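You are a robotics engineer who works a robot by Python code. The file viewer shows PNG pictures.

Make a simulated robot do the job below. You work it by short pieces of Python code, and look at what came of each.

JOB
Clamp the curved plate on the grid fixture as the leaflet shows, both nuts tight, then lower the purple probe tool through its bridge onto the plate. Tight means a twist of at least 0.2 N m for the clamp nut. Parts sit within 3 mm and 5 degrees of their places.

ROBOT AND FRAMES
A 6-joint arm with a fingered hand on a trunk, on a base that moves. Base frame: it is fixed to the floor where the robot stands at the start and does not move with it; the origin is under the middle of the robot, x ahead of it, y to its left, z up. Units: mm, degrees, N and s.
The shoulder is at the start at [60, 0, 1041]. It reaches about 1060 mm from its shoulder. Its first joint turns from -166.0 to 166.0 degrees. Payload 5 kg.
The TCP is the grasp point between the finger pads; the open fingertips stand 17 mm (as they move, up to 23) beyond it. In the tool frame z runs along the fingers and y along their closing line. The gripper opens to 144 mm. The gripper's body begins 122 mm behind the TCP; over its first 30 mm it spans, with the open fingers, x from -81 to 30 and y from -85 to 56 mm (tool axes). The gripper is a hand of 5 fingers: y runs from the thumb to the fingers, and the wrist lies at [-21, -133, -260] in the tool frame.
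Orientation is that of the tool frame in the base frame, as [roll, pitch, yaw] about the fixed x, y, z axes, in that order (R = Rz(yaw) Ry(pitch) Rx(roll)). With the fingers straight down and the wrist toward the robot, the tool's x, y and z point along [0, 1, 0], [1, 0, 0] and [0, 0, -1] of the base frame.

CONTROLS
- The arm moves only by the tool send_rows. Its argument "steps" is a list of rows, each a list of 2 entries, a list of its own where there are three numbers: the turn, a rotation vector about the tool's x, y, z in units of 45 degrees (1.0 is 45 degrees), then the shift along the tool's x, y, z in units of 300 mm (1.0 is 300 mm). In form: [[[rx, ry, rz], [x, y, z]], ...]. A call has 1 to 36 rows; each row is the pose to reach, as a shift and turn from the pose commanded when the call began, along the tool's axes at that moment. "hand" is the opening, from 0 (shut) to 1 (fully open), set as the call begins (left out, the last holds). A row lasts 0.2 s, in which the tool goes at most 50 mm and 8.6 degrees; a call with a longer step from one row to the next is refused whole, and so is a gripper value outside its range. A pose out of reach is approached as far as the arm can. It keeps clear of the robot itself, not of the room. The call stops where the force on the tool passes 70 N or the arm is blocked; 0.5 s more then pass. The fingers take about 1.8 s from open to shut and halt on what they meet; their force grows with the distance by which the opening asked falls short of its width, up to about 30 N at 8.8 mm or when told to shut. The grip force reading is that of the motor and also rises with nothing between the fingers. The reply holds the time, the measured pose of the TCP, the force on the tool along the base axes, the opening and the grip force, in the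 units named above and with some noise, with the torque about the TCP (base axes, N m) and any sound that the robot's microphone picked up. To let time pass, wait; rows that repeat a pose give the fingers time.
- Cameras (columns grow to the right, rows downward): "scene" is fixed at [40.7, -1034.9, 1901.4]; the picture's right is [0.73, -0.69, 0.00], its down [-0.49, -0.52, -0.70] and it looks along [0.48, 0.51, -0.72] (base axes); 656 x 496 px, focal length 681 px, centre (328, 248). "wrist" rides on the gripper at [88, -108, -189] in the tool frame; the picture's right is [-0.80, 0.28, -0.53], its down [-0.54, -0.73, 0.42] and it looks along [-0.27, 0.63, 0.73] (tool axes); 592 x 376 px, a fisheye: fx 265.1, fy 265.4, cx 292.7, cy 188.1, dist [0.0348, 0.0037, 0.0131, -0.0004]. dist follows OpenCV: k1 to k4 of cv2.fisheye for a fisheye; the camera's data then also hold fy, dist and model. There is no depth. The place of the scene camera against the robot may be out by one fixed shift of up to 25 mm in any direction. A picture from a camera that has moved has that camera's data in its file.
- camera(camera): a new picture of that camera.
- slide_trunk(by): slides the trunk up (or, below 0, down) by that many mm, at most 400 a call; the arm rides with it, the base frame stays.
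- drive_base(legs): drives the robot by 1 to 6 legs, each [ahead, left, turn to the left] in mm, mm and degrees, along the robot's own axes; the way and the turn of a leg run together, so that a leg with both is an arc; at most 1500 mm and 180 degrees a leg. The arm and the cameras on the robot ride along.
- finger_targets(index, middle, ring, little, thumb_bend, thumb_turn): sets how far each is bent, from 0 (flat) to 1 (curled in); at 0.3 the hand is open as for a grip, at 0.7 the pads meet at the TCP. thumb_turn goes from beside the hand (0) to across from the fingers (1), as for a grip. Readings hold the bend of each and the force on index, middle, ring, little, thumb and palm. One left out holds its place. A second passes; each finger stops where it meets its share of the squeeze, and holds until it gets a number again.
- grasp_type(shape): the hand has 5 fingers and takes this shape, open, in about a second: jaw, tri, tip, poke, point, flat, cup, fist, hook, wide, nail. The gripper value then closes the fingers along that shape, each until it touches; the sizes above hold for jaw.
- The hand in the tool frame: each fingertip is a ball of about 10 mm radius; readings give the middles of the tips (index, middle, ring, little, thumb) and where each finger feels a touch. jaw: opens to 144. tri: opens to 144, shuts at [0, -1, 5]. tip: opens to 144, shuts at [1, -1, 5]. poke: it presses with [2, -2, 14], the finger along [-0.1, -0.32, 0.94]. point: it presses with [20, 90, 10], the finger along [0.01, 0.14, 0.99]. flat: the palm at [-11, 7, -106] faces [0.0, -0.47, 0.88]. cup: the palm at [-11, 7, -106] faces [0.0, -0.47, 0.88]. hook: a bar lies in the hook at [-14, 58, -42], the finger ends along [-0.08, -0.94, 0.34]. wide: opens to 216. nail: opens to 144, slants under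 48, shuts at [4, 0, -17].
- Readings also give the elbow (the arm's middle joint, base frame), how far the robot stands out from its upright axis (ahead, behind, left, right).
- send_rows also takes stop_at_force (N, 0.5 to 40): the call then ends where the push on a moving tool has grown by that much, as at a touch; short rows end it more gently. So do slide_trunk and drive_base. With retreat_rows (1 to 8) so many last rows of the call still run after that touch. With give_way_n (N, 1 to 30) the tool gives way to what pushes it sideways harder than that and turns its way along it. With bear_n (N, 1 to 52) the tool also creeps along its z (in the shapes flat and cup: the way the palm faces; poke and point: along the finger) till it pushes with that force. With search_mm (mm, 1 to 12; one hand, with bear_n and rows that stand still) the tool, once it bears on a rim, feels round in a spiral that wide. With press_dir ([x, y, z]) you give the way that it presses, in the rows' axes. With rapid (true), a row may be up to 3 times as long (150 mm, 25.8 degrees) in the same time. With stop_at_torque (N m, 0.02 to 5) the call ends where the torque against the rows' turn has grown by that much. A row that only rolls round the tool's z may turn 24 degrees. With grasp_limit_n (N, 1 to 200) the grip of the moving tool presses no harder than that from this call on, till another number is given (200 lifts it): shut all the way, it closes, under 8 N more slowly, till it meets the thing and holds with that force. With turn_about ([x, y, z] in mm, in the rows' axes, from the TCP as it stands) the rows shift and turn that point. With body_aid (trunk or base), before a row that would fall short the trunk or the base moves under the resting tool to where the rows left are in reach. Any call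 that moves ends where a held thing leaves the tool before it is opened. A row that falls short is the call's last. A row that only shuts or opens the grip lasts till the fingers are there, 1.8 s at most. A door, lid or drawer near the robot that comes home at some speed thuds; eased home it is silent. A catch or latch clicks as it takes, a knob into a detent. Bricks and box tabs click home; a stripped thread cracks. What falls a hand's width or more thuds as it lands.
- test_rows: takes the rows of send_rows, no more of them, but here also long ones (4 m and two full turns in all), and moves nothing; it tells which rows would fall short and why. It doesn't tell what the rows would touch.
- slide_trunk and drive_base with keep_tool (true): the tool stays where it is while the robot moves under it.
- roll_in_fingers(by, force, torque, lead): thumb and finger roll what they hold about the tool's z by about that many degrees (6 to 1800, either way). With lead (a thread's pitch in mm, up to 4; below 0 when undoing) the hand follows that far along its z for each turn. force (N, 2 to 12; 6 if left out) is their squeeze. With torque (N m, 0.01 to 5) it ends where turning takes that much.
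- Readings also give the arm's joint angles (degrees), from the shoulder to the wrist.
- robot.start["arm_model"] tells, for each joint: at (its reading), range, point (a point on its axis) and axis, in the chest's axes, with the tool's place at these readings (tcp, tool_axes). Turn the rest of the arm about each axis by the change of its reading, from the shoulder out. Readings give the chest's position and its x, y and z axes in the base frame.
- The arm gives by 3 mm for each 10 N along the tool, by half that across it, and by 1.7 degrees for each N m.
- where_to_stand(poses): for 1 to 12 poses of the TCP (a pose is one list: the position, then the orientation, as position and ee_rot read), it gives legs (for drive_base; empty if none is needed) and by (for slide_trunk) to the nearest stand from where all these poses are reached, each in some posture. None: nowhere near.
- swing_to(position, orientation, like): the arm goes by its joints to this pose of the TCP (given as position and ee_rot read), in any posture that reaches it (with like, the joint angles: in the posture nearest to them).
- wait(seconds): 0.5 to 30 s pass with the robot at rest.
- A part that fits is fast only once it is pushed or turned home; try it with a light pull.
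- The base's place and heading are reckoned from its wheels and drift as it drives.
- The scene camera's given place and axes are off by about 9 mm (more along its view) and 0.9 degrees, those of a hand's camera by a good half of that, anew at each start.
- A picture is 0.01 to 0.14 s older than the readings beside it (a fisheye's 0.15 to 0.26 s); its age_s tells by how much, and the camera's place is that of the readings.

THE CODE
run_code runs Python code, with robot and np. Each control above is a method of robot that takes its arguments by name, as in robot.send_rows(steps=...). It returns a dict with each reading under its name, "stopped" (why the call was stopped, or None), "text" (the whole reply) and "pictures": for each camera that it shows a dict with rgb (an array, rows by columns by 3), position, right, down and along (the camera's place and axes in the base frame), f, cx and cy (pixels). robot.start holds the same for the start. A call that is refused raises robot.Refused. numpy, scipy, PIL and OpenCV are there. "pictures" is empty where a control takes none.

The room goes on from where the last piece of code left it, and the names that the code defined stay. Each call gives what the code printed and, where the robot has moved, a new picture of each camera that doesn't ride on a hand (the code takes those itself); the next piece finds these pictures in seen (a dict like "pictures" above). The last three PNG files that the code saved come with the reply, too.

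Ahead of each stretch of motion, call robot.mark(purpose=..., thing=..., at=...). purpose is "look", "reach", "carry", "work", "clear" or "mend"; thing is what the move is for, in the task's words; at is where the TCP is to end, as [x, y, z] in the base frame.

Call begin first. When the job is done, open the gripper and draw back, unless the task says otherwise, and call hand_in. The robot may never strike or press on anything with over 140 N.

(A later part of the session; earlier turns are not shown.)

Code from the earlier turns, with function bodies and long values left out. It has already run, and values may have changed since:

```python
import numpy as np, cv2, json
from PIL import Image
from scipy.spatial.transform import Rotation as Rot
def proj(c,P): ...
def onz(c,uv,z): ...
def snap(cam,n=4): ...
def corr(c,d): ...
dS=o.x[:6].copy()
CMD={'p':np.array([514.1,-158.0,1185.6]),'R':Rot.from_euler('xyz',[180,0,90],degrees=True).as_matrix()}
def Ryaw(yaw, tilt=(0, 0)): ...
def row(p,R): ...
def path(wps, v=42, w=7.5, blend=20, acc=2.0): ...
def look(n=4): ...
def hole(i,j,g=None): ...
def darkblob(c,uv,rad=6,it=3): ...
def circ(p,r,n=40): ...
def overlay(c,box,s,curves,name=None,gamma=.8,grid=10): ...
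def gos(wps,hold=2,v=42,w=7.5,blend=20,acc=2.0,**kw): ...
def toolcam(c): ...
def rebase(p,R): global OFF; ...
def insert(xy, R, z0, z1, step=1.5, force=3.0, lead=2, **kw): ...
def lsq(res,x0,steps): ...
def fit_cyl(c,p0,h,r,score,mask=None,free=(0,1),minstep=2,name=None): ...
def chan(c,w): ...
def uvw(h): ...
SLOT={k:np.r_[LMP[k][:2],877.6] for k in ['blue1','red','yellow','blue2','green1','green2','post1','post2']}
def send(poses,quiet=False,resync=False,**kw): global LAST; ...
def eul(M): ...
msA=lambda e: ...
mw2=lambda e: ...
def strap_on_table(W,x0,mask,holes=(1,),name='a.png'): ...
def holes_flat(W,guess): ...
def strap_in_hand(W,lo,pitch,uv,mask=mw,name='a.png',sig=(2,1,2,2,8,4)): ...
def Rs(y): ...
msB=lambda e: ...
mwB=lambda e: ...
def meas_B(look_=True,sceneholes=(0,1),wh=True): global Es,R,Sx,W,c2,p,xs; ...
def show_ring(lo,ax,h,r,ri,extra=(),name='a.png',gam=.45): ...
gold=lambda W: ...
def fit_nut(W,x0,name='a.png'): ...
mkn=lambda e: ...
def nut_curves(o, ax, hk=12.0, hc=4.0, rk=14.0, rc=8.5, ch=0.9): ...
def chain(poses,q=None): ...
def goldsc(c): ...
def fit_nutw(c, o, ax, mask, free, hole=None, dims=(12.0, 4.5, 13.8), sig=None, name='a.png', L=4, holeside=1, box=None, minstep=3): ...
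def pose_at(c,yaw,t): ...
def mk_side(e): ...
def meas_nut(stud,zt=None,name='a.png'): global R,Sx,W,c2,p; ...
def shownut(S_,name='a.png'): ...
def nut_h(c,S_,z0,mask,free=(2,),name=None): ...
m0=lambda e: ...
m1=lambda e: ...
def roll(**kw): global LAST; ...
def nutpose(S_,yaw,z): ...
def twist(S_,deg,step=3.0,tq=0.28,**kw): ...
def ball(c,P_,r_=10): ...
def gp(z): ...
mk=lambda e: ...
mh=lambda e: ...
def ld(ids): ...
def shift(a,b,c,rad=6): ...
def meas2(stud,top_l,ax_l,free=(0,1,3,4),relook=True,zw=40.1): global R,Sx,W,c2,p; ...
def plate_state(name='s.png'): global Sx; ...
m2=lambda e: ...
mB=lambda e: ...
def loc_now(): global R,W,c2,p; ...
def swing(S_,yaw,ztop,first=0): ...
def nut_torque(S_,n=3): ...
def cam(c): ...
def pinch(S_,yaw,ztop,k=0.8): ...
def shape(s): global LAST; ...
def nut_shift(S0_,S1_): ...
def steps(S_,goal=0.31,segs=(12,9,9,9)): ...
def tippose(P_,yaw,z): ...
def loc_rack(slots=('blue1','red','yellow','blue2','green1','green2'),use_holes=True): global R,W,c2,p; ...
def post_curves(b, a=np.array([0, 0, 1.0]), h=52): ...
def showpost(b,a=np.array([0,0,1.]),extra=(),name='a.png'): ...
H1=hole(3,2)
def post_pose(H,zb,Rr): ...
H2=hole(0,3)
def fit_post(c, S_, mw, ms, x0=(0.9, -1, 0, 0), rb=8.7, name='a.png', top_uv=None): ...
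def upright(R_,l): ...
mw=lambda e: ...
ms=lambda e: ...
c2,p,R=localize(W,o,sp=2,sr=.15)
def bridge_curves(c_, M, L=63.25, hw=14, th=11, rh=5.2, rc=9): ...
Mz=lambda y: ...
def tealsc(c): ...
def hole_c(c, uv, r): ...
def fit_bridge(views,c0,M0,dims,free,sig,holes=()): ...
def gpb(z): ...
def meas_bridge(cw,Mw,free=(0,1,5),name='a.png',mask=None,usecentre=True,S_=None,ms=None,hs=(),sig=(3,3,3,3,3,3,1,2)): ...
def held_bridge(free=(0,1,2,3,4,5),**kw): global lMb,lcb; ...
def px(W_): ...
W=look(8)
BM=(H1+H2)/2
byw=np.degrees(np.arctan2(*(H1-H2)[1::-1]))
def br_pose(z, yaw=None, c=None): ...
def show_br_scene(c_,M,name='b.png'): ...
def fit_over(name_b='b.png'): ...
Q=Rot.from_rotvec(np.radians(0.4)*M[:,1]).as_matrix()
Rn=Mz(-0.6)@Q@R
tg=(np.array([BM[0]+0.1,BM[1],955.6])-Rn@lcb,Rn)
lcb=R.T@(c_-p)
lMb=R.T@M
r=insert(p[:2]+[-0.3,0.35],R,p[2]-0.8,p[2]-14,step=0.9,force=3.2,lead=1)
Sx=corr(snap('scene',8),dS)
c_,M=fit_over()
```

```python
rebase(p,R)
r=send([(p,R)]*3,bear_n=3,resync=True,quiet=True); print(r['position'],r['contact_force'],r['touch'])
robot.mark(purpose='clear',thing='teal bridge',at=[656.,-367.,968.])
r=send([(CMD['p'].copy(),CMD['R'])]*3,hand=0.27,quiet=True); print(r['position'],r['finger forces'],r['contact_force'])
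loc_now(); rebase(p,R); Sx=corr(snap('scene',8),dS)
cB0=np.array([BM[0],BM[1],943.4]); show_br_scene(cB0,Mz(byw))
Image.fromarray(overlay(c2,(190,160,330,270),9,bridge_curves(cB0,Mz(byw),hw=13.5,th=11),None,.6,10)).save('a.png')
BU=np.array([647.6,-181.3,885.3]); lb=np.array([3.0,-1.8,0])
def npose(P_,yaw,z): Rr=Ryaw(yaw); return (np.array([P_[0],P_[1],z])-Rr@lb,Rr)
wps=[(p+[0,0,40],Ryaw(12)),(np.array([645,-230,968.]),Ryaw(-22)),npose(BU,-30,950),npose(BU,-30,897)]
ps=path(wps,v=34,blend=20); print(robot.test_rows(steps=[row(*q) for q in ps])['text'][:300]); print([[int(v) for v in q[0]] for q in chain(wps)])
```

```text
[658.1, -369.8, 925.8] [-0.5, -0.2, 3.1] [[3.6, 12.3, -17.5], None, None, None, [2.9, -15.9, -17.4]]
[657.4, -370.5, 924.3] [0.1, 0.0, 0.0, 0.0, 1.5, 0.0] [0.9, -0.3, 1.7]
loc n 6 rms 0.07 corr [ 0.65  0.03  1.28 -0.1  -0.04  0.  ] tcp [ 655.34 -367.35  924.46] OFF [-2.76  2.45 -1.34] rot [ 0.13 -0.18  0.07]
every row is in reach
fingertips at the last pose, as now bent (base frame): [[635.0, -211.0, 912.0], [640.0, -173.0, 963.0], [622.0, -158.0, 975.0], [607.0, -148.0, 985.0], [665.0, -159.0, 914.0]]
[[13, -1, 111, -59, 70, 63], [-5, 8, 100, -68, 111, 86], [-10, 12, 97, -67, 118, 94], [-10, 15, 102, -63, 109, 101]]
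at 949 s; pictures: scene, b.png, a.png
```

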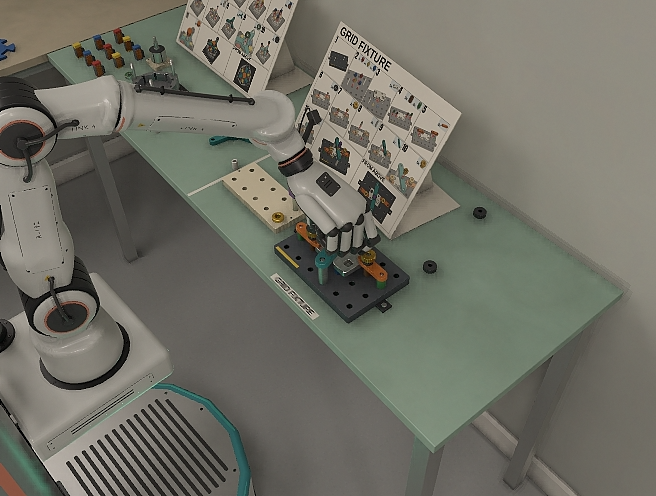

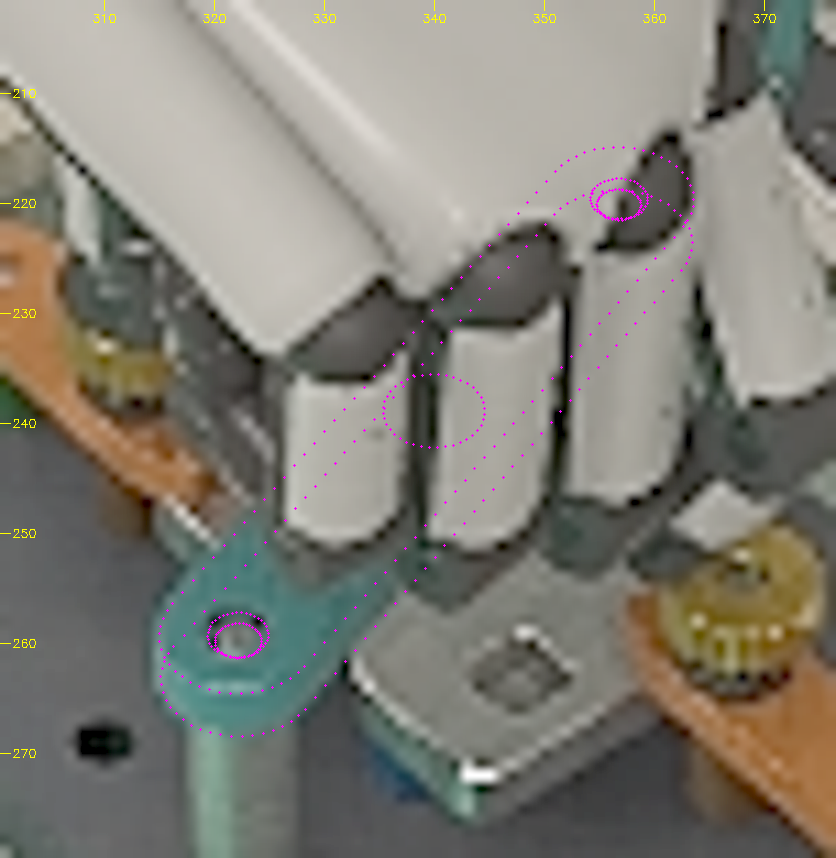

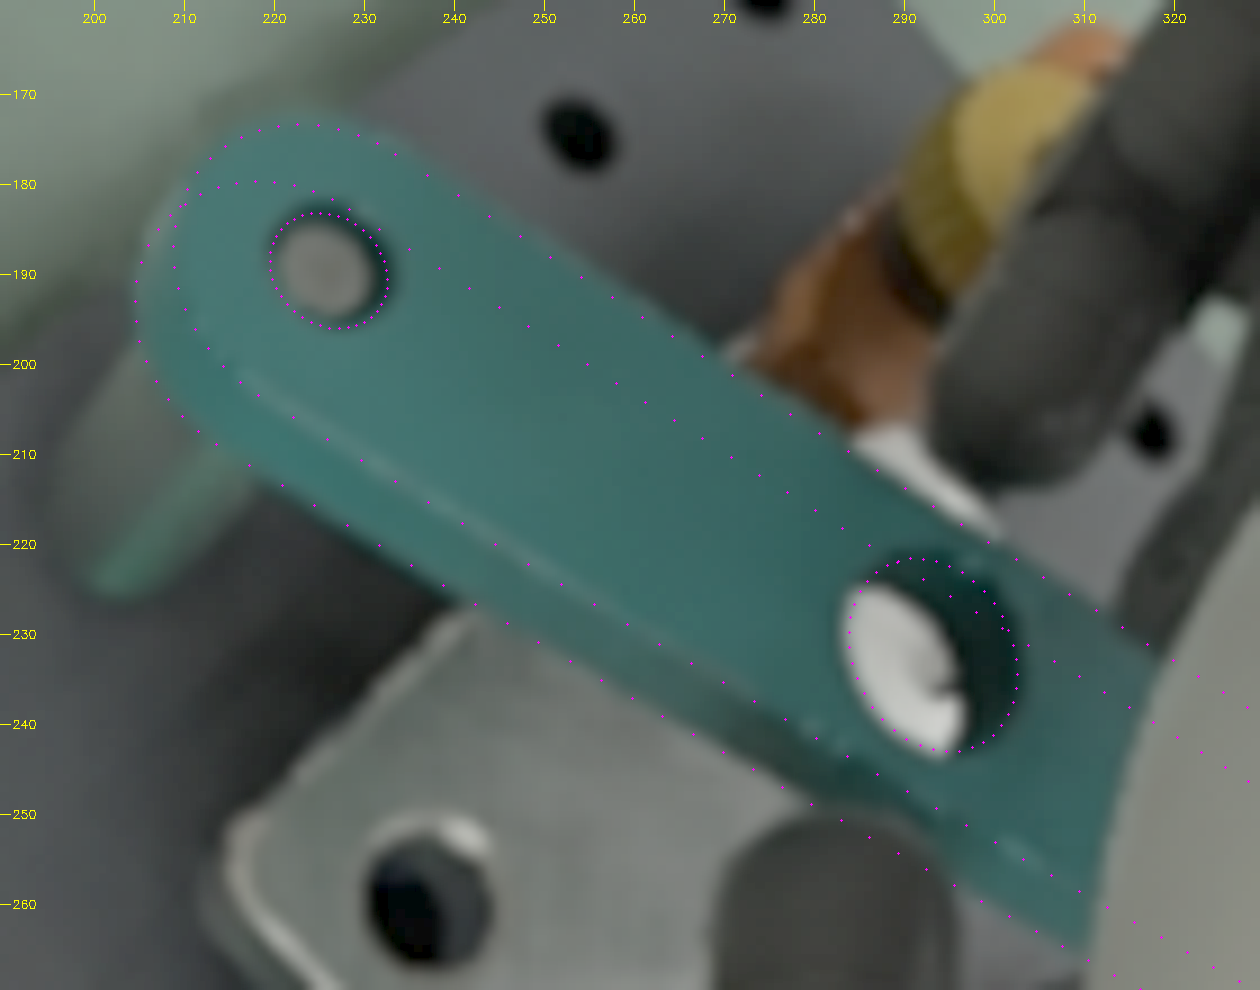

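```python
for w in wps: print(np.round(w[0],1), np.round(eul(w[1]),1))
print(CMD)
```

```text
[ 655.3 -367.4  964.5] [ 12.   0. 180.]
[ 645. -230.  968.] [-22.   0. 180.]
[ 644.1 -181.4  950. ] [-30.   0. 180.]
[ 644.1 -181.4  897. ] [-30.   0. 180.]
{'p': array([ 655.34, -367.35,  924.46]), 'R': array([[ 0.97,  0.24, -0.01],
       [ 0.24, -0.97, -0.01],
       [-0.01,  0.  , -1.  ]])}
at 949 s; pictures: none, as the robot has not moved
```

```python
robot.mark(purpose='reach',thing='gold bush',at=[644.1,-181.4,883.0])
gos(wps,hold=2,v=34,blend=20,hand=0.245)
loc_rack(('blue1','red','yellow','blue2','green1','green2'))
print(p,eul(R),CMD['p'])
u=proj(c2,[BU[0],BU[1],885.3])[0]; print(u)
Image.fromarray(np.hstack([cv2.resize(W['rgb'],None,fx=1.6,fy=1.6),])).save('w.png')
overlay(c2,(int(u[0])-45,int(u[1])-40,int(u[0])+45,int(u[1])+40),11,[circ([BU[0],BU[1],885.3],12,60),circ([BU[0],BU[1],877.3],12,60)],'a.png',.6,10);
```

```text
{'stopped': None, 'time_s': 952.2, 'position': [646.7, -183.7, 897.7], 'ee_rot': [179.6, -0.1, -30.2], 'contact_force': [0.3, 0.1, 0.2], 'ft_torque': [0.01, 0.03, -0.02], 'gripper_width': 33.7, 'gripper_force': 0.1, 'finger forces': [0.0, 0.0, 0.1, 0.0, 0.0, 0.0], 'joint angles': [-9.9, 15.0, 0.0, 101.0, -63.1, 109.7, 101.3]}
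loc2 rms 0.82 [ 0.1   0.03 -0.48  0.01  0.05  0.23] tcp [ 644.92 -179.59  897.23] OFF [0.82 1.77 0.23]
3 6
[ 644.92 -179.59  897.23] [-30.35  -0.09 179.44] [ 644.1  -181.36  897.  ]
[276.5  240.01]
at 952 s; pictures: scene, w.png, a.png
```

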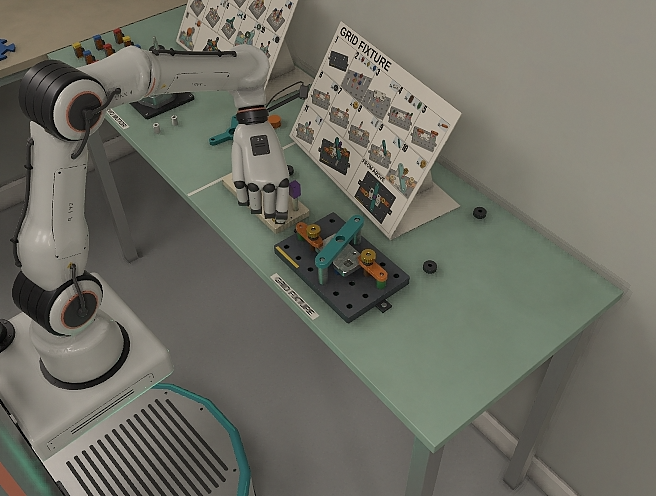

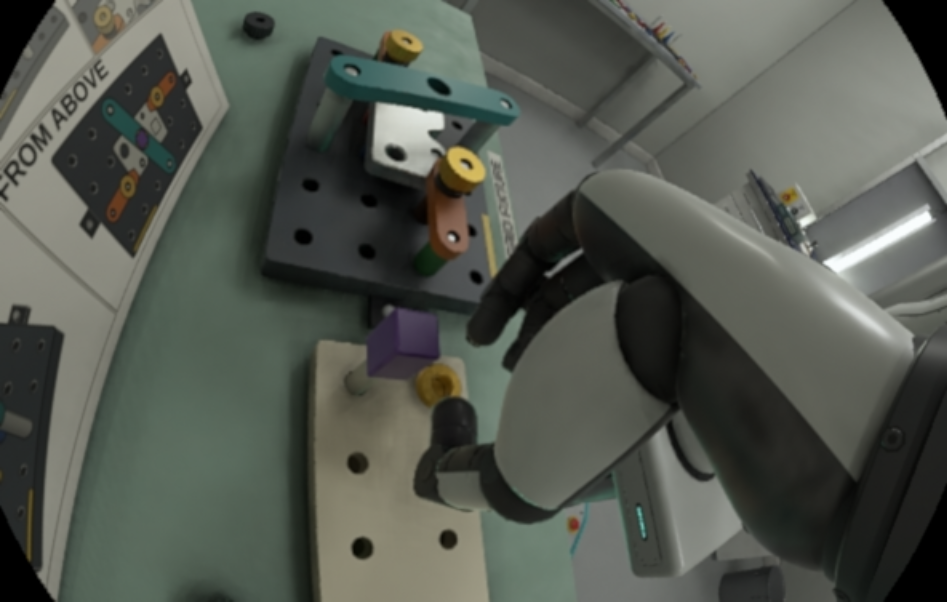

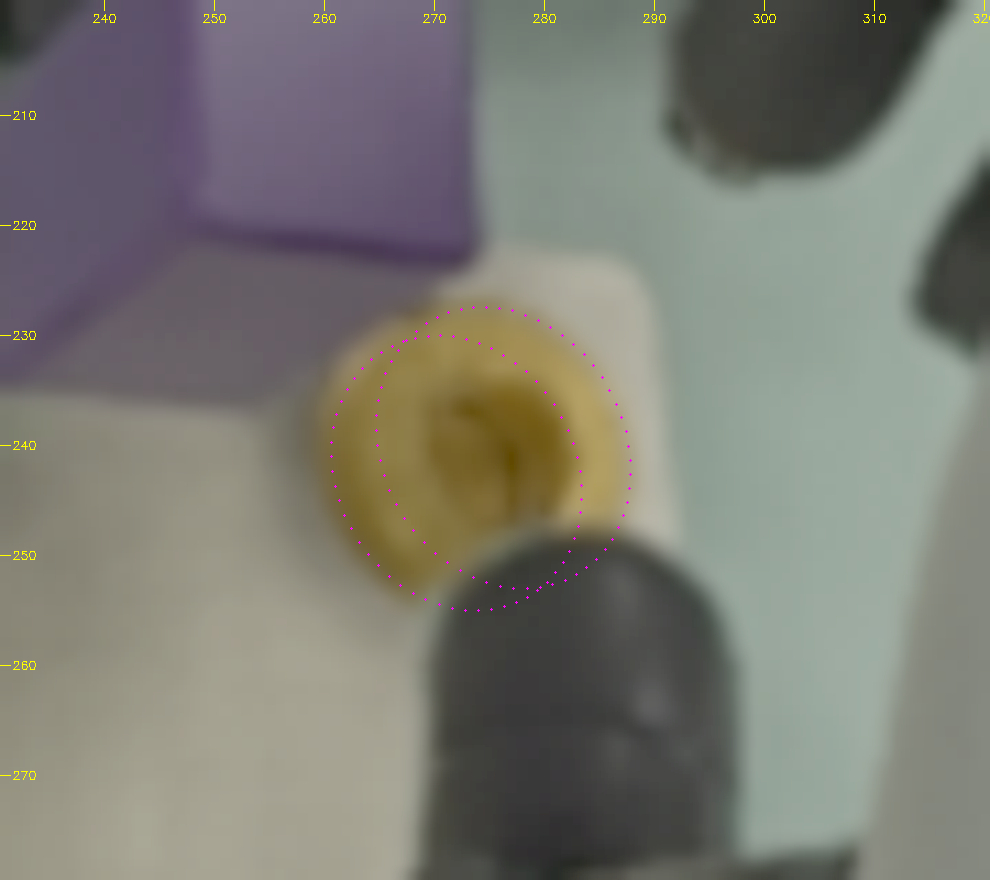

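```python
W=look(24); Wbu=W; c2bu=c2
def big(rgb,box,s,g=.7):
    a=rgb[box[1]:box[3],box[0]:box[2]].astype(np.float32)/255
    a=cv2.resize(a,None,fx=s,fy=s,interpolation=cv2.INTER_CUBIC).clip(0,1)**g
    return (a*255).astype(np.uint8)
Image.fromarray(big(W['rgb'],(205,180,300,265),12,.8)).save('a.png')
Image.fromarray(big(W['rgb'],(0,0,150,376),4,.8)).save('b.png')
S=snap('scene',24)
Image.fromarray(big(S['rgb'],(285,70,470,245),7,.9)).save('c.png')
```

```text
at 952 s; pictures: a.png, b.png, c.png
```

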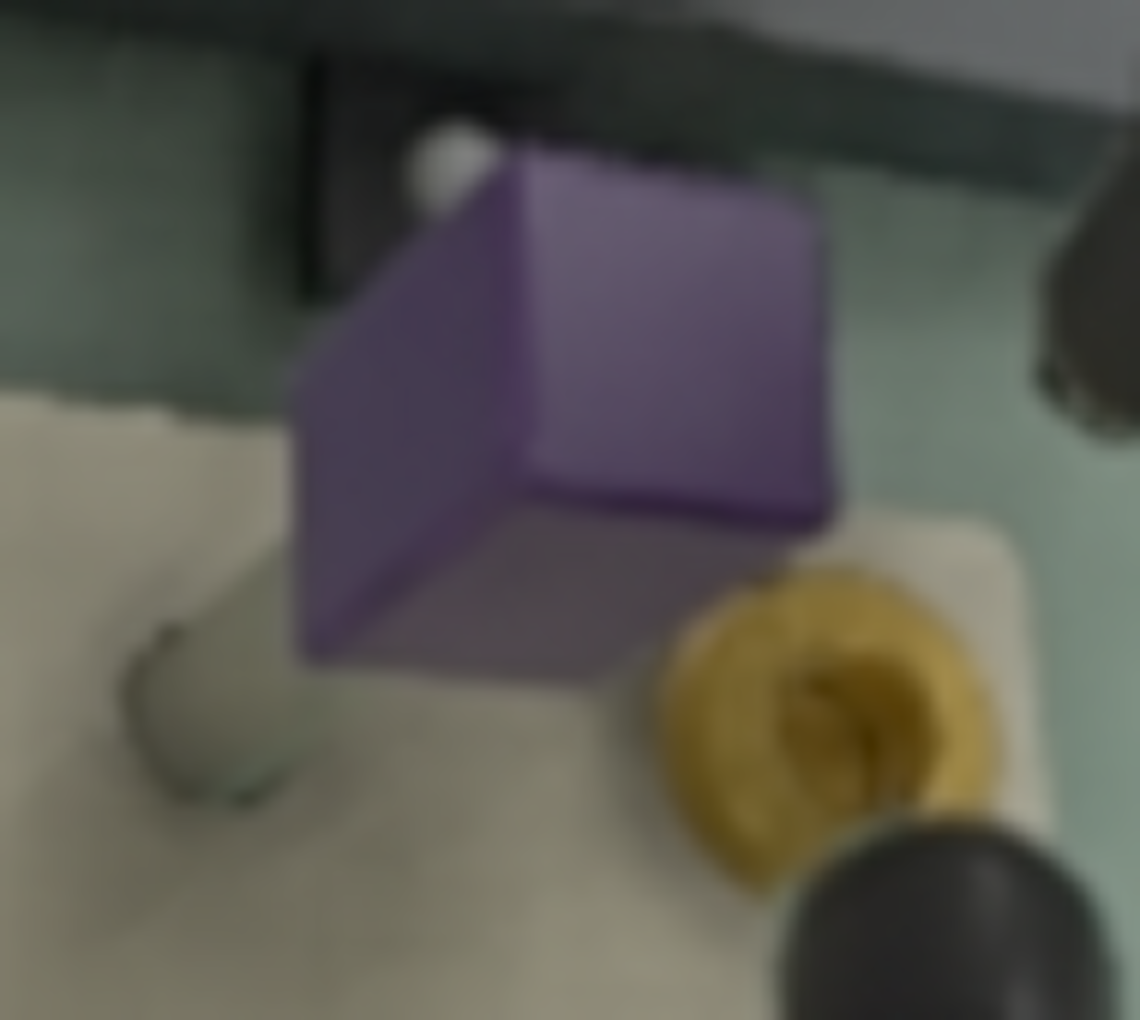

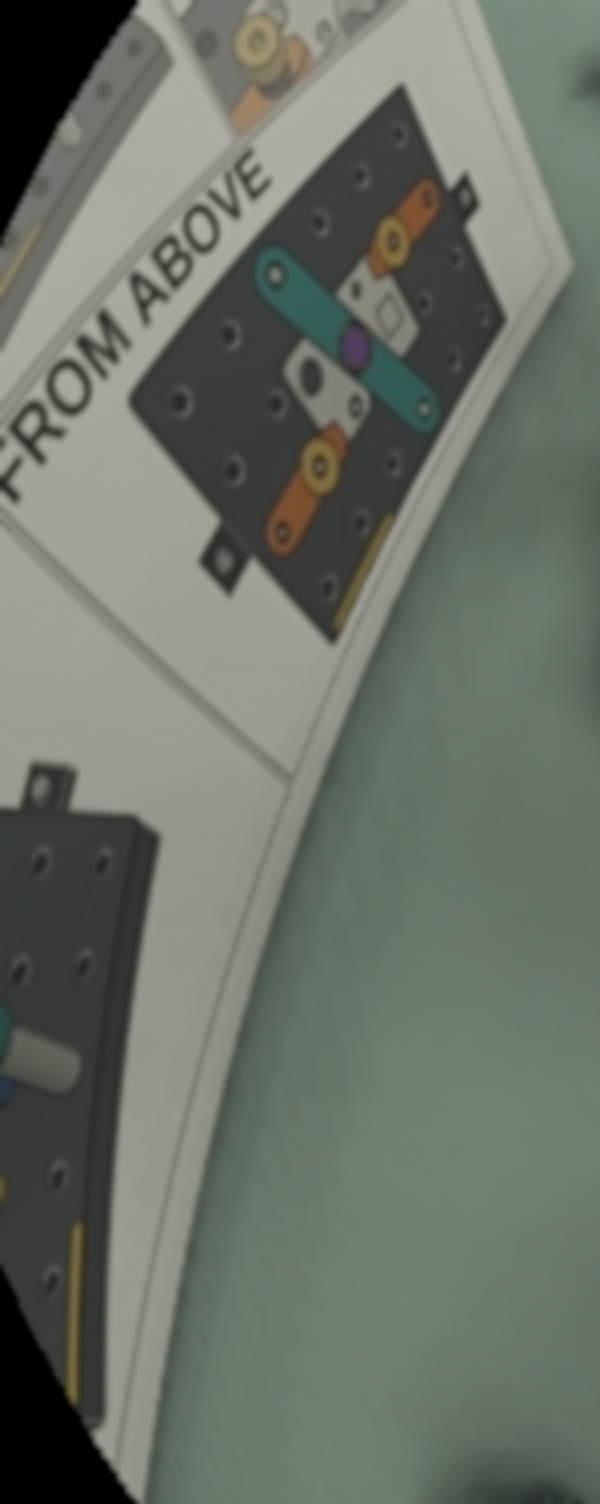

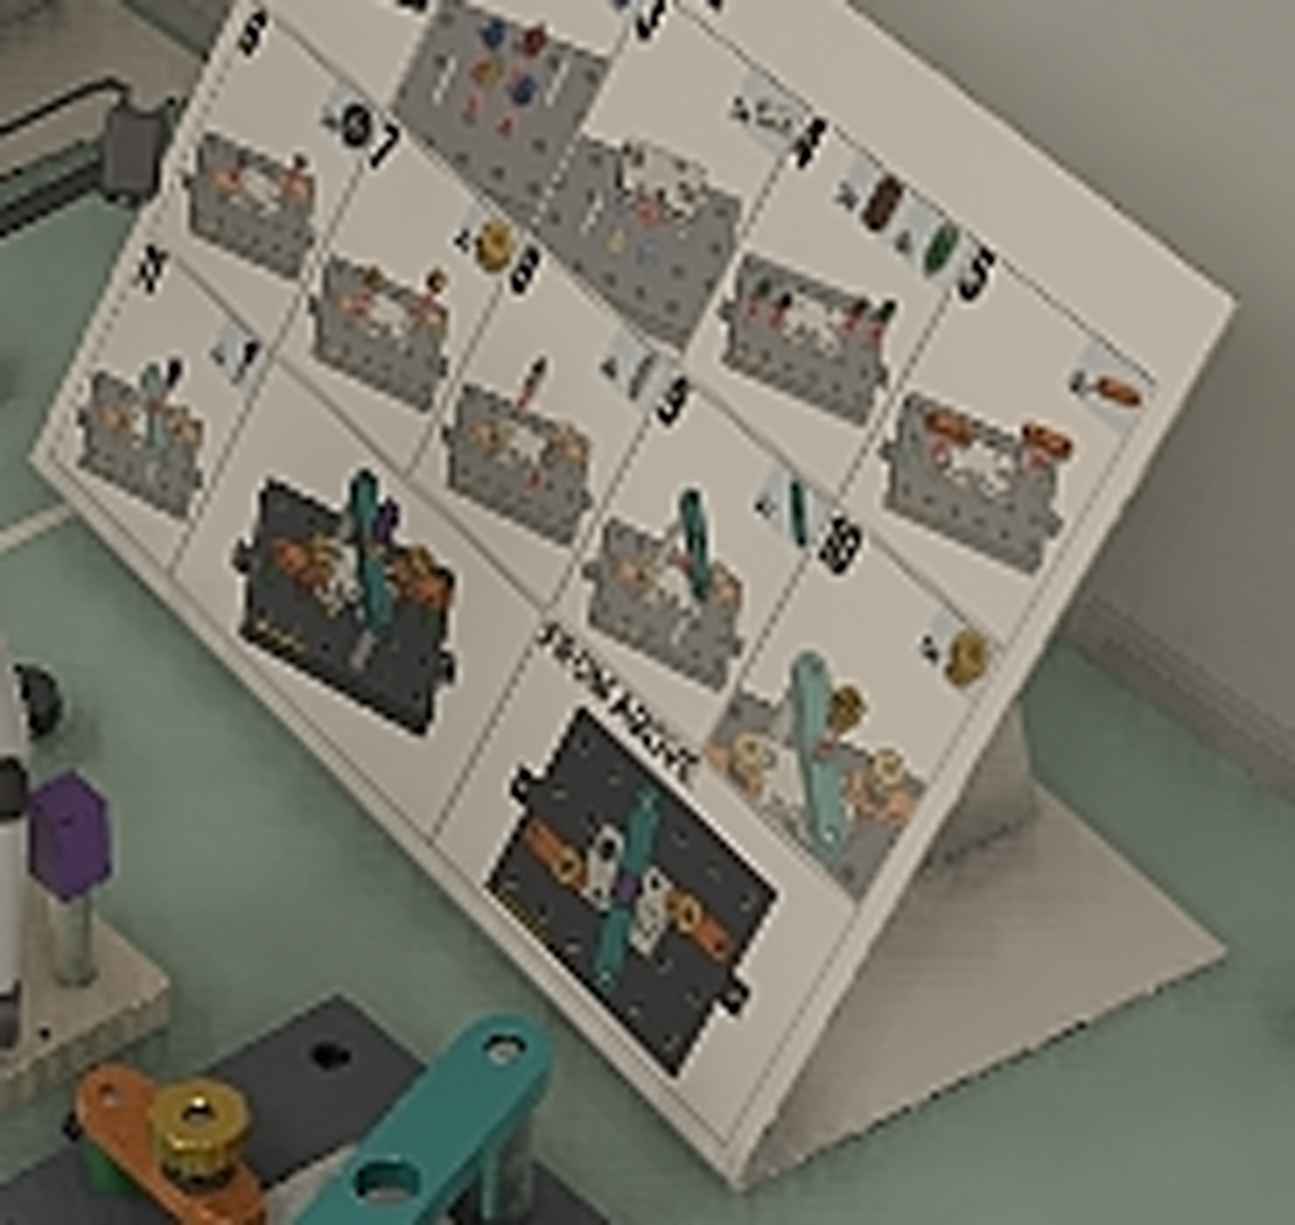

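```python
loc_rack(('blue1','red','yellow','blue2','green1','green2','post1','post2') if 'post1' in SLOT else None)
print({k:np.round(v,1) for k,v in SLOT.items()})
sc=goldsc(c2)
msk=lambda e: not (e[1]>246 and e[0]>267.5)
x=fit_cyl(c2,[BU[0],BU[1],877.3],8,12,sc,msk,free=(0,1,2,3),name='a.png')
x=fit_cyl(c2,[BU[0],BU[1],877.3],8,12,sc,msk,free=(0,1,2))
x=fit_cyl(c2,[BU[0],BU[1],877.3],8,12,sc,msk,free=(0,1))
```

```text
loc2 rms 0.88 [ 0.24  0.03 -0.34  0.01  0.03  0.23] tcp [ 644.8  -179.64  897.16] OFF [0.7  1.72 0.16]
4 6
{'blue1': array([659.4, -13.6, 877.6]), 'red': array([656.6, -55.6, 877.6]), 'yellow': array([654. , -96.9, 877.6]), 'blue2': array([ 650.7, -139. ,  877.6]), 'green1': array([707.4, -16.8, 877.6]), 'green2': array([ 701.5, -100.8,  877.6]), 'post1': array([704.2, -58.7, 877.6]), 'post2': array([ 698.5, -142.5,  877.6])}
cyl [ 647.58 -181.59    6.05   12.84] n 35 rms px 0.17
cyl [ 648.59 -181.58    8.58   12.  ] n 36 rms px 0.24
cyl [ 648.43 -181.73    8.     12.  ] n 36 rms px 0.27
at 952 s; pictures: a.png
```

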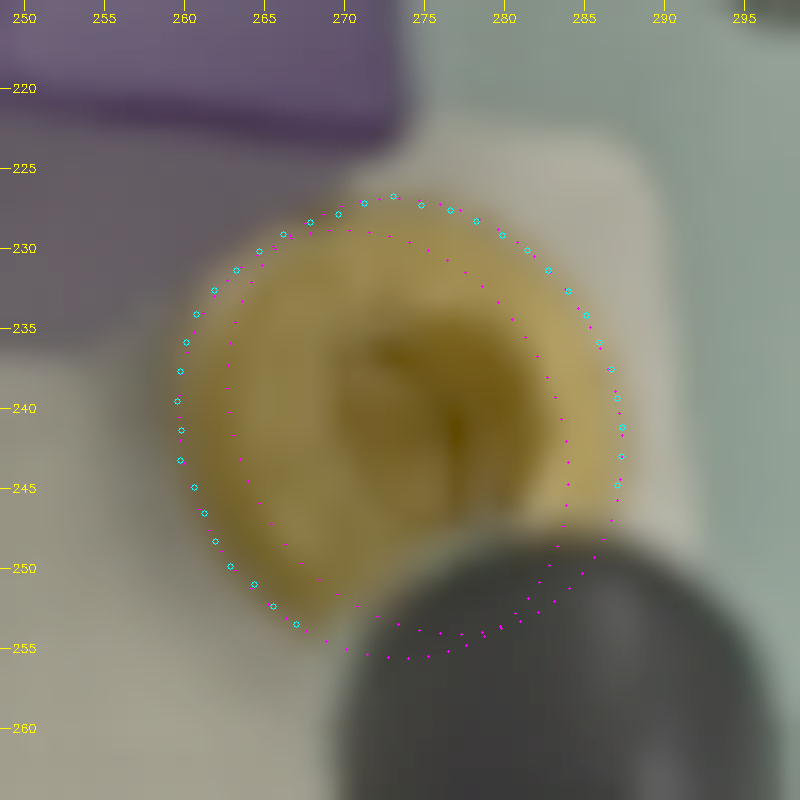

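```python
BU=np.array([647.7,-181.3,883.4])
def purp(c): return chan(c,(0.5,-1.0,0.6))
def box_curves(x,n=12):
    cx,cy,yw,a,z0,z1=x[:6]; b=x[6] if len(x)>6 else a
    u=np.array([np.cos(np.radians(yw)),np.sin(np.radians(yw)),0]); v=np.array([-u[1],u[0],0])
    cs=[]
    for z in (z0,z1):
        C=[np.array([cx,cy,z])+sx*a/2*u+sy*b/2*v for sx,sy in [(1,1),(-1,1),(-1,-1),(1,-1)]]
        cs.append(np.vstack([np.linspace(C[i],C[(i+1)%4],n,endpoint=False) for i in range(4)]))
    return cs
Sn=corr(S,dS)
cor_w={'t1':(248.0,192.0),'t2':(273.6,196.3),'t3':(275.0,224.0),'t4':(249.0,220.8),'b1':(228.8,211.0),'b4':(229.6,235.0),'b3':(254.0,237.0)}
def corners(x):
    cs=box_curves(x,1); return {'t1':cs[1][3],'t2':cs[1][2],'t3':cs[1][1],'t4':cs[1][0],'b1':cs[0][3],'b4':cs[0][0],'b3':cs[0][1]}
x0=np.array([695.5,-184.5,-4,20,925,950.])
print({k:np.round(proj(c2,v)[0],1) for k,v in corners(x0).items()})
def res(x):
    C=corners(x); return np.r_[np.concatenate([proj(c2,C[k])[0]-cor_w[k] for k in cor_w])/.5,(x[0]-695.5)/.4,(x[1]+184.3)/.4]
xb,f=lsq(res,x0,[.1]*6); print(xb,np.round(f,1))
a=overlay(c2,(205,180,300,265),10,box_curves(xb)+[circ([xb[0],xb[1],877.4],6,40),circ([xb[0],xb[1],xb[4]],6,40)],None,.7,10)
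b=overlay(Sn,(275,170,320,220),17,box_curves(xb)+[circ([xb[0],xb[1],877.4],6,40)],None,.7,10)
Image.fromarray(np.hstack([a,b[:a.shape[0]]])).save('a.png')
print('rack corner',onz(c2,(289.5,222.5),877.4))
```

```text
{'t1': array([245.9, 189.4]), 't2': array([274. , 194.5]), 't3': array([276.2, 223.5]), 't4': array([246.8, 219.9]), 'b1': array([231.4, 204.5]), 'b4': array([231.7, 232.1]), 'b3': array([258.5, 234.8])}
[ 695.1  -183.78   -3.42   18.43  917.62  949.68] [-1.1  0.4 -0.6  0.5  1.2 -1.4 -0.8 -1.   0.9 -0.8  0.2  0.7 -0.6  0.9 -1.   1.3]
rack corner [[ 624.68 -201.63  877.4 ]]
at 952 s; pictures: a.png
```

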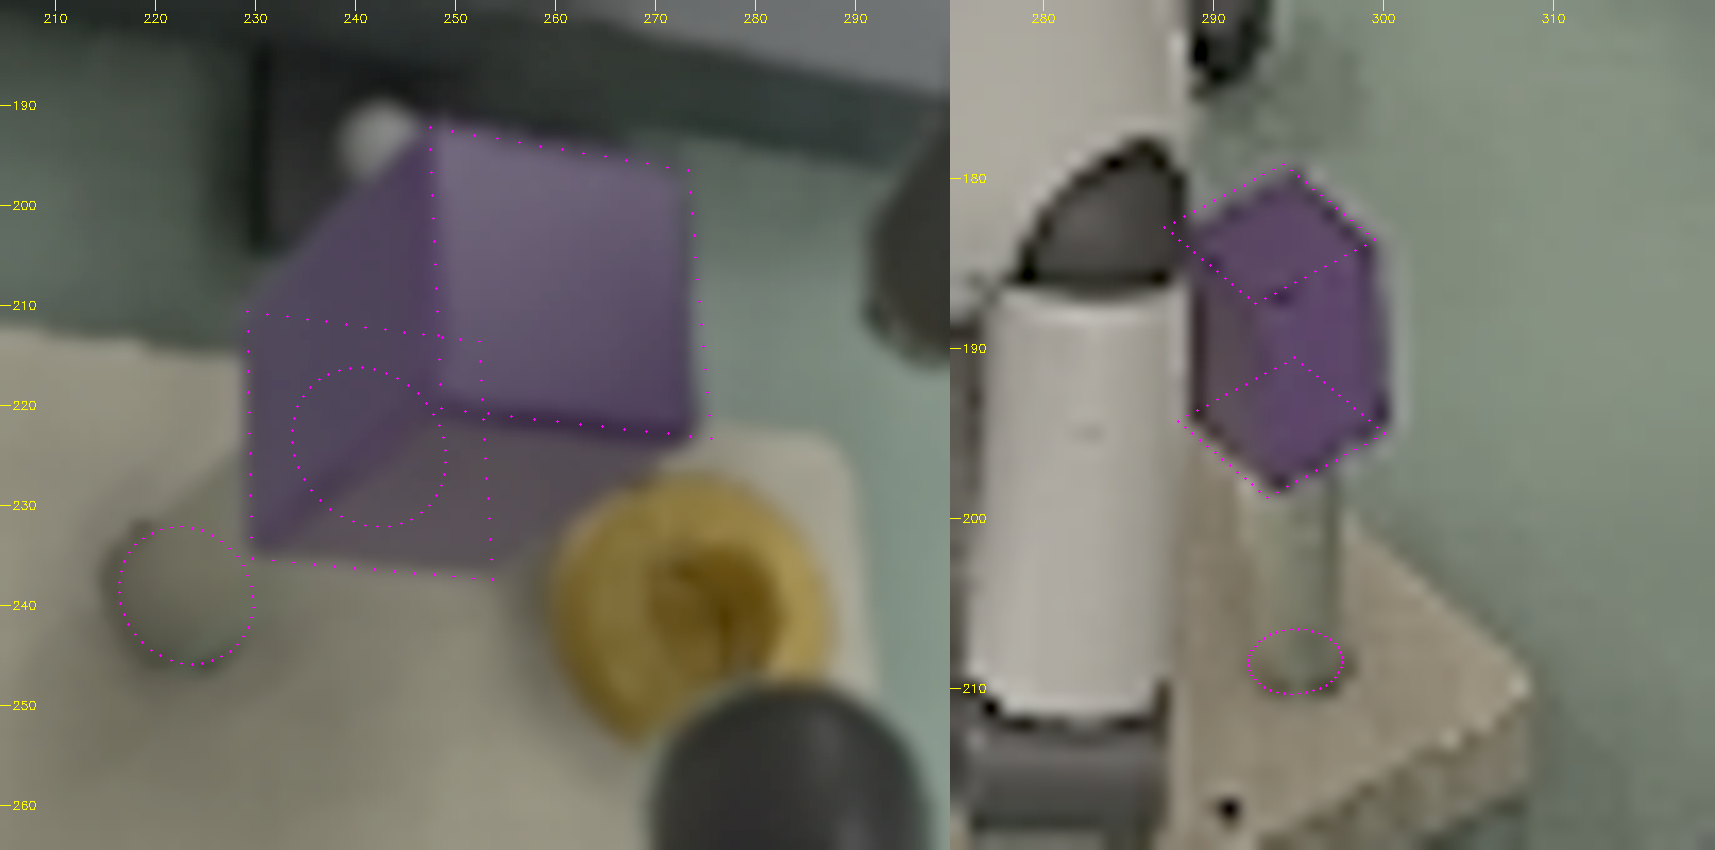

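```python
rebase(p,R)
tp,tR=npose(BU,-30,874.5)
print(p,tp)
r=insert(tp[:2],tR,887,874.5,step=3,force=3.0,lead=3)
loc_rack(('blue1','red','yellow','blue2','green1','green2','post1','post2'))
print(p,eul(R),'pinch',p+R@lb)
u=proj(c2,BU)[0]
overlay(c2,(int(u[0])-55,int(u[1])-45,int(u[0])+55,int(u[1])+45),10,[circ(BU,12.8,60),circ(BU-[0,0,6],12.8,60)],'a.png',.6,10);
```

```text
[ 644.8  -179.64  897.16] [ 644.2  -181.36  874.5 ]
{'stopped': None, 'time_s': 954.1, 'position': [647.1, -185.9, 872.7], 'ee_rot': [-179.5, -0.1, -29.7], 'contact_force': [0.3, -0.1, -0.5], 'ft_torque': [0.0, 0.04, -0.01], 'gripper_width': 33.7, 'gripper_force': 0.0, 'finger forces': [0.1, 0.0, 0.0, 0.0, 0.0, 0.1], 'joint angles': [-9.5, 15.9, 0.0, 103.2, -60.4, 104.5, 104.6]}
tips [3.0, 27.7, -16.0] [2.2, -28.3, -16.5] None
loc2 rms 0.76 [ 1.56 -2.09  0.52 -0.13 -0.24 -0.17] tcp [ 644.76 -181.63  873.53] OFF [ 0.55 -0.27 -0.97]
3 6
[ 644.76 -181.63  873.53] [ -29.58   -0.05 -179.35] pinch [ 648.25 -181.55  873.55]
at 954 s; pictures: scene, a.png
```

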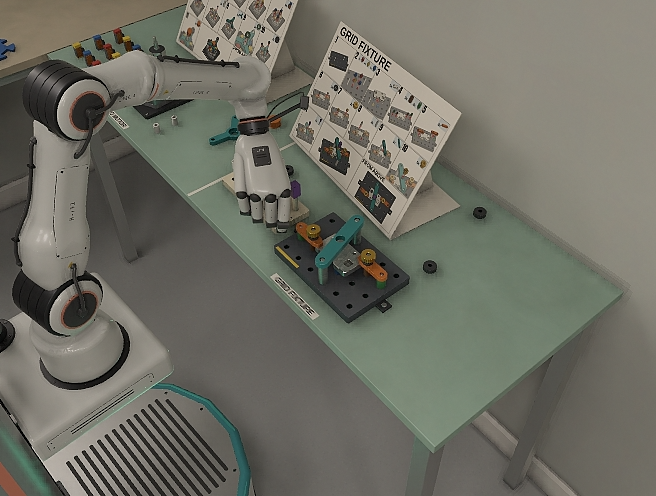

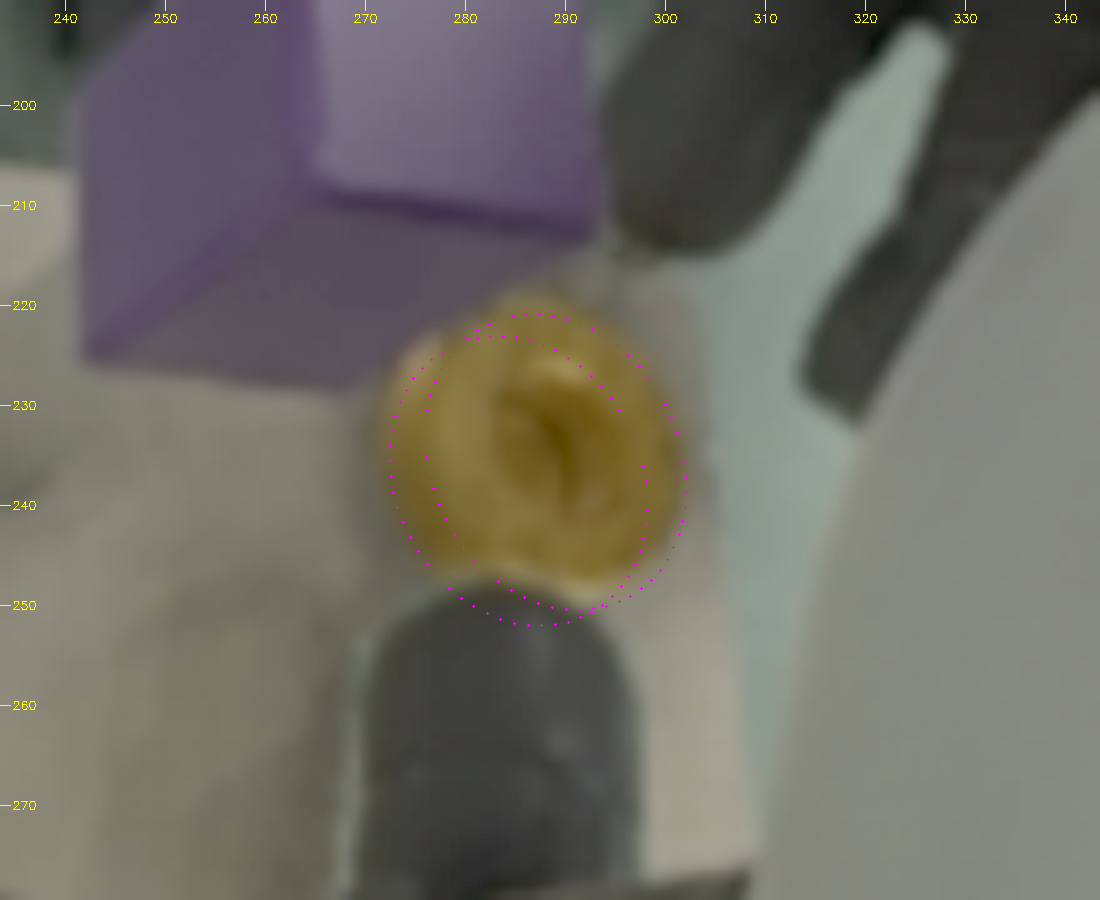

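```python
sc=goldsc(c2)
msk=lambda e: not (e[1]>245 and 278<e[0]<293) and not (e[1]<224 and e[0]<284)
x=fit_cyl(c2,[BU[0],BU[1],877.4],6,12.8,sc,msk,free=(0,1),name='a.png')
print('in tool',R.T@(np.array([x[0],x[1],880.4])-p))
```

```text
cyl [ 648.16 -182.56    6.     12.8 ] n 36 rms px 0.22
in tool [ 3.42 -0.95 -6.86]
at 954 s; pictures: a.png
```

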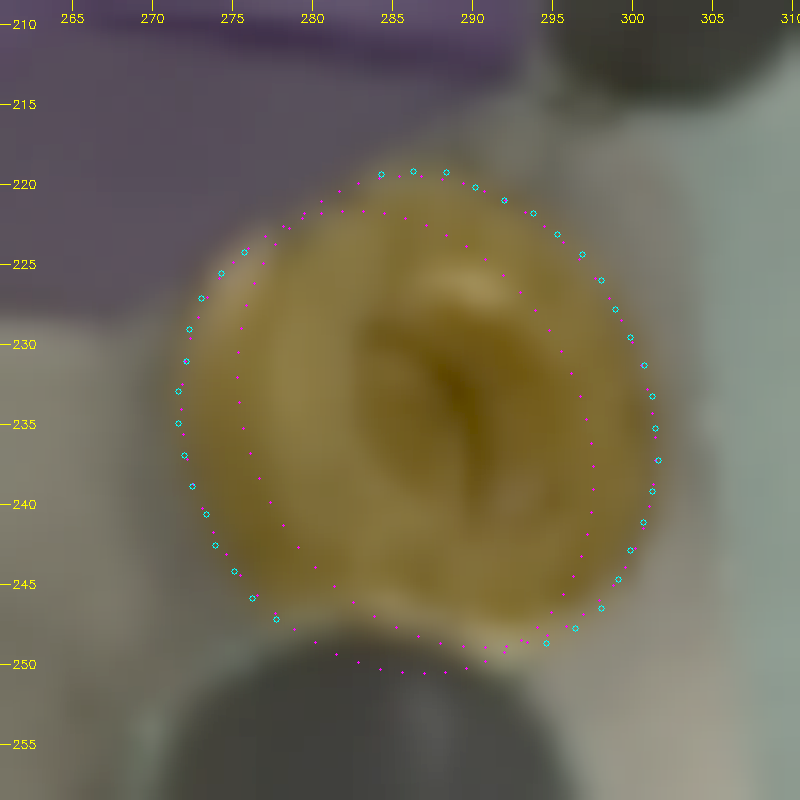

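```python
rebase(p,R)
r=send([(CMD['p'],CMD['R'])]*3,bear_n=3,resync=True)
r=send([(CMD['p'],CMD['R'])]*5,hand=0,grasp_limit_n=7,bear_n=3,resync=True)
print(r['fingertips'][0],r['fingertips'][4],r.get('touch'))
loc_rack(('blue1','red','yellow','blue2','green1','green2','post1','post2'))
print(p,eul(R),'pinch',p+R@lb)
Wbg=W
u=proj(c2,BU)[0]
overlay(c2,(int(u[0])-55,int(u[1])-45,int(u[0])+55,int(u[1])+45),10,[circ(BU,12.8,60),circ(BU-[0,0,6],12.8,60)],'a.png',.6,10);
```

```text
{'stopped': None, 'time_s': 955.1, 'position': [646.0, -187.0, 869.5], 'ee_rot': [-179.5, -0.1, -29.7], 'contact_force': [0.3, -0.2, 0.8], 'ft_torque': [0.01, -0.01, 0.0], 'gripper_width': 34.0, 'gripper_force': 0.0, 'finger forces': [1.0, 0.0, 0.0, 0.1, 0.1, 0.0], 'joint angles': [-9.5, 16.1, 0.0, 103.4, -60.3, 104.1, 104.9]}
{'stopped': None, 'time_s': 957.4, 'position': [645.9, -186.8, 869.4], 'ee_rot': [-179.4, -0.2, -29.7], 'contact_force': [0.1, 0.2, 4.0], 'ft_torque': [0.02, -0.01, -0.02], 'gripper_width': 19.7, 'gripper_force': 5.3, 'finger forces': [5.1, 0.0, 0.1, 0.0, 4.7, 0.1], 'joint angles': [-9.5, 16.0, 0.0, 103.4, -60.2, 104.0, 105.0]}
[4.8, 19.1, -16.3] [2.5, -22.7, -18.0] [[4.4, 11.1, -13.1], None, None, None, [2.3, -15.7, -14.6]]
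loc2 rms 0.90 [ 0.77 -2.87  2.27 -0.13 -0.21 -0.19] tcp [ 645.11 -182.11  869.84] OFF [-0.79  4.69  0.44]
2 5
[ 645.11 -182.11  869.84] [ -29.6    -0.13 -179.31] pinch [ 648.61 -182.03  869.87]
at 957 s; pictures: scene, a.png
```

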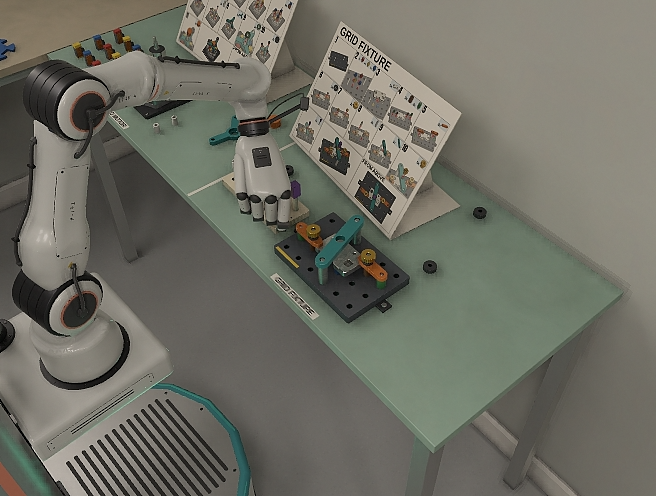

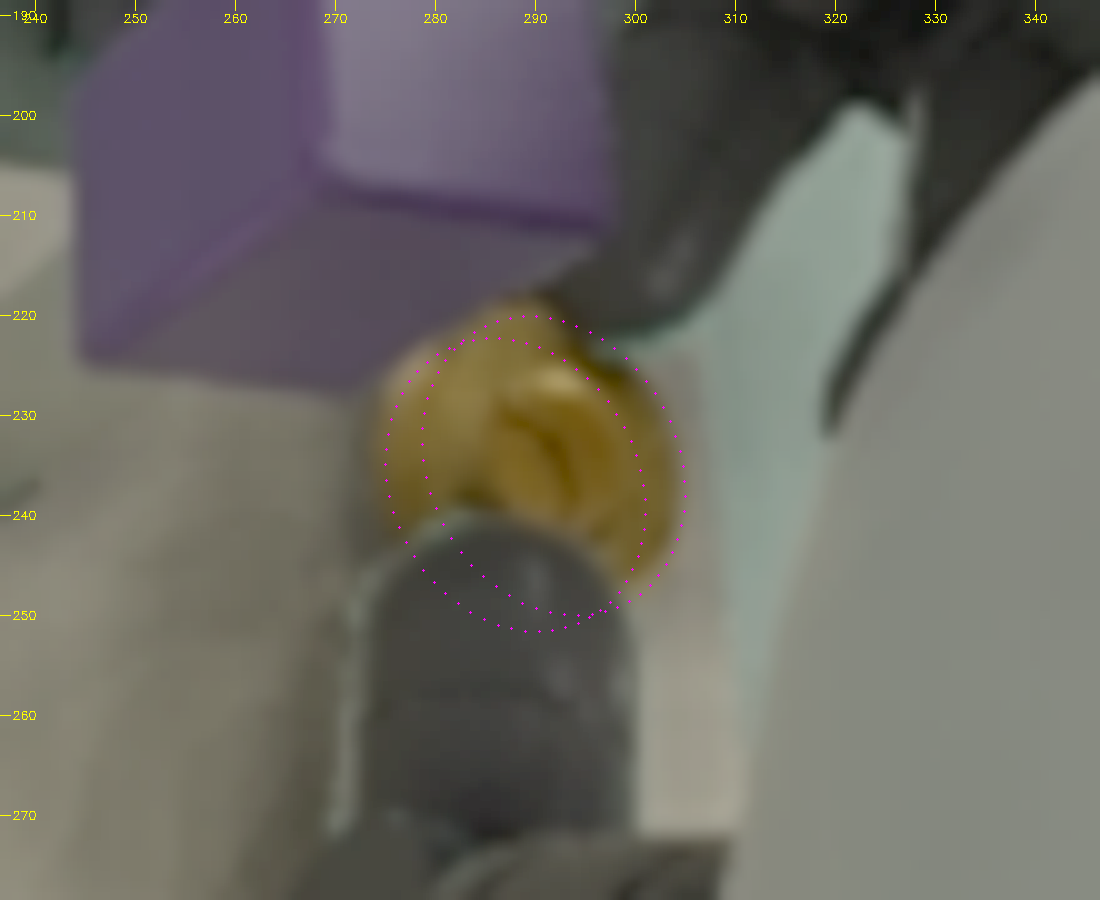

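```python
robot.mark(purpose='carry',thing='gold bush',at=[655.5,-363.0,937.0])
p_=CMD['p'].copy(); R_=CMD['R']
r=send([(p_+[0,0,3],R_),(p_+[0,0,7],R_),(p_+[0,0,11],R_)])
print(r['fingertips'][0],r['fingertips'][4],r.get('touch'))
loc_rack(('blue1','red','yellow','blue2','green1','green2','post1','post2'))
for a in W['all'][::3]: print(a['time_s'],a['fingertips'][0],a['fingertips'][4],a.get('touch'),a['finger forces'])
bx=(245,195,335,270)
Image.fromarray(np.hstack([overlay(toolcam(Wbg),bx,10,[],None,.6,10),overlay(toolcam(W),bx,10,[],None,.6,10)])).save('a.png')
```

```text
{'stopped': None, 'time_s': 958.5, 'position': [645.7, -185.5, 880.2], 'ee_rot': [-179.5, -0.1, -29.7], 'contact_force': [-0.6, -0.2, -0.3], 'ft_torque': [0.0, -0.08, 0.0], 'gripper_width': 17.4, 'gripper_force': 6.9, 'finger forces': [6.2, 0.0, 0.0, 0.0, 6.5, 0.0], 'joint angles': [-9.5, 15.3, 0.0, 102.9, -60.9, 105.6, 103.7]}
[3.2, 18.1, -16.0] [2.5, -22.7, -18.0] [[1.5, 11.2, -9.2], None, None, None, [0.0, -14.8, -8.0]]
loc2 rms 0.97 [ 0.93  0.06  1.09  0.03 -0.06  0.11] tcp [ 644.55 -180.68  879.77] OFF [-1.35  6.12 -0.63]
4 4
Traceback (most recent call last):
  File "code292", line 6, in <module>
    for a in W['all'][::3]: print(a['time_s'],a['fingertips'][0],a['fingertips'][4],a.get('touch'),a['finger forces'])
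                                  ~^^^^^^^^^^
KeyError: 'time_s'
at 958 s; pictures: scene
```

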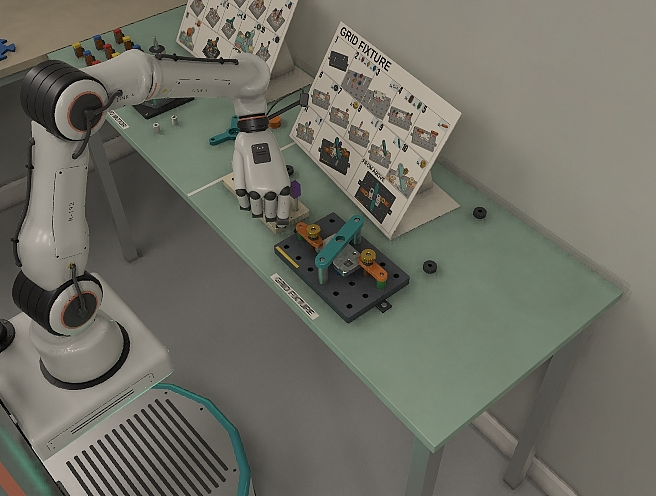

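```python
bx=(245,195,335,270)
tcs=lambda z:[circ([3.2,-1.5,z],12.9,60),circ([3.2,-1.5,z+6],12.9,60)]
Image.fromarray(np.hstack([overlay(toolcam(Wbg),bx,10,tcs(-13.6),None,.6,10),overlay(toolcam(W),bx,10,tcs(-11),None,.6,10)])).save('a.png')
Sn=corr(snap('scene',8),dS)
overlay(Sn,(255,190,310,240),16,[circ(BU,12.8,60)],'b.png',.7,10);
```

```text
at 958 s; pictures: a.png, b.png
```

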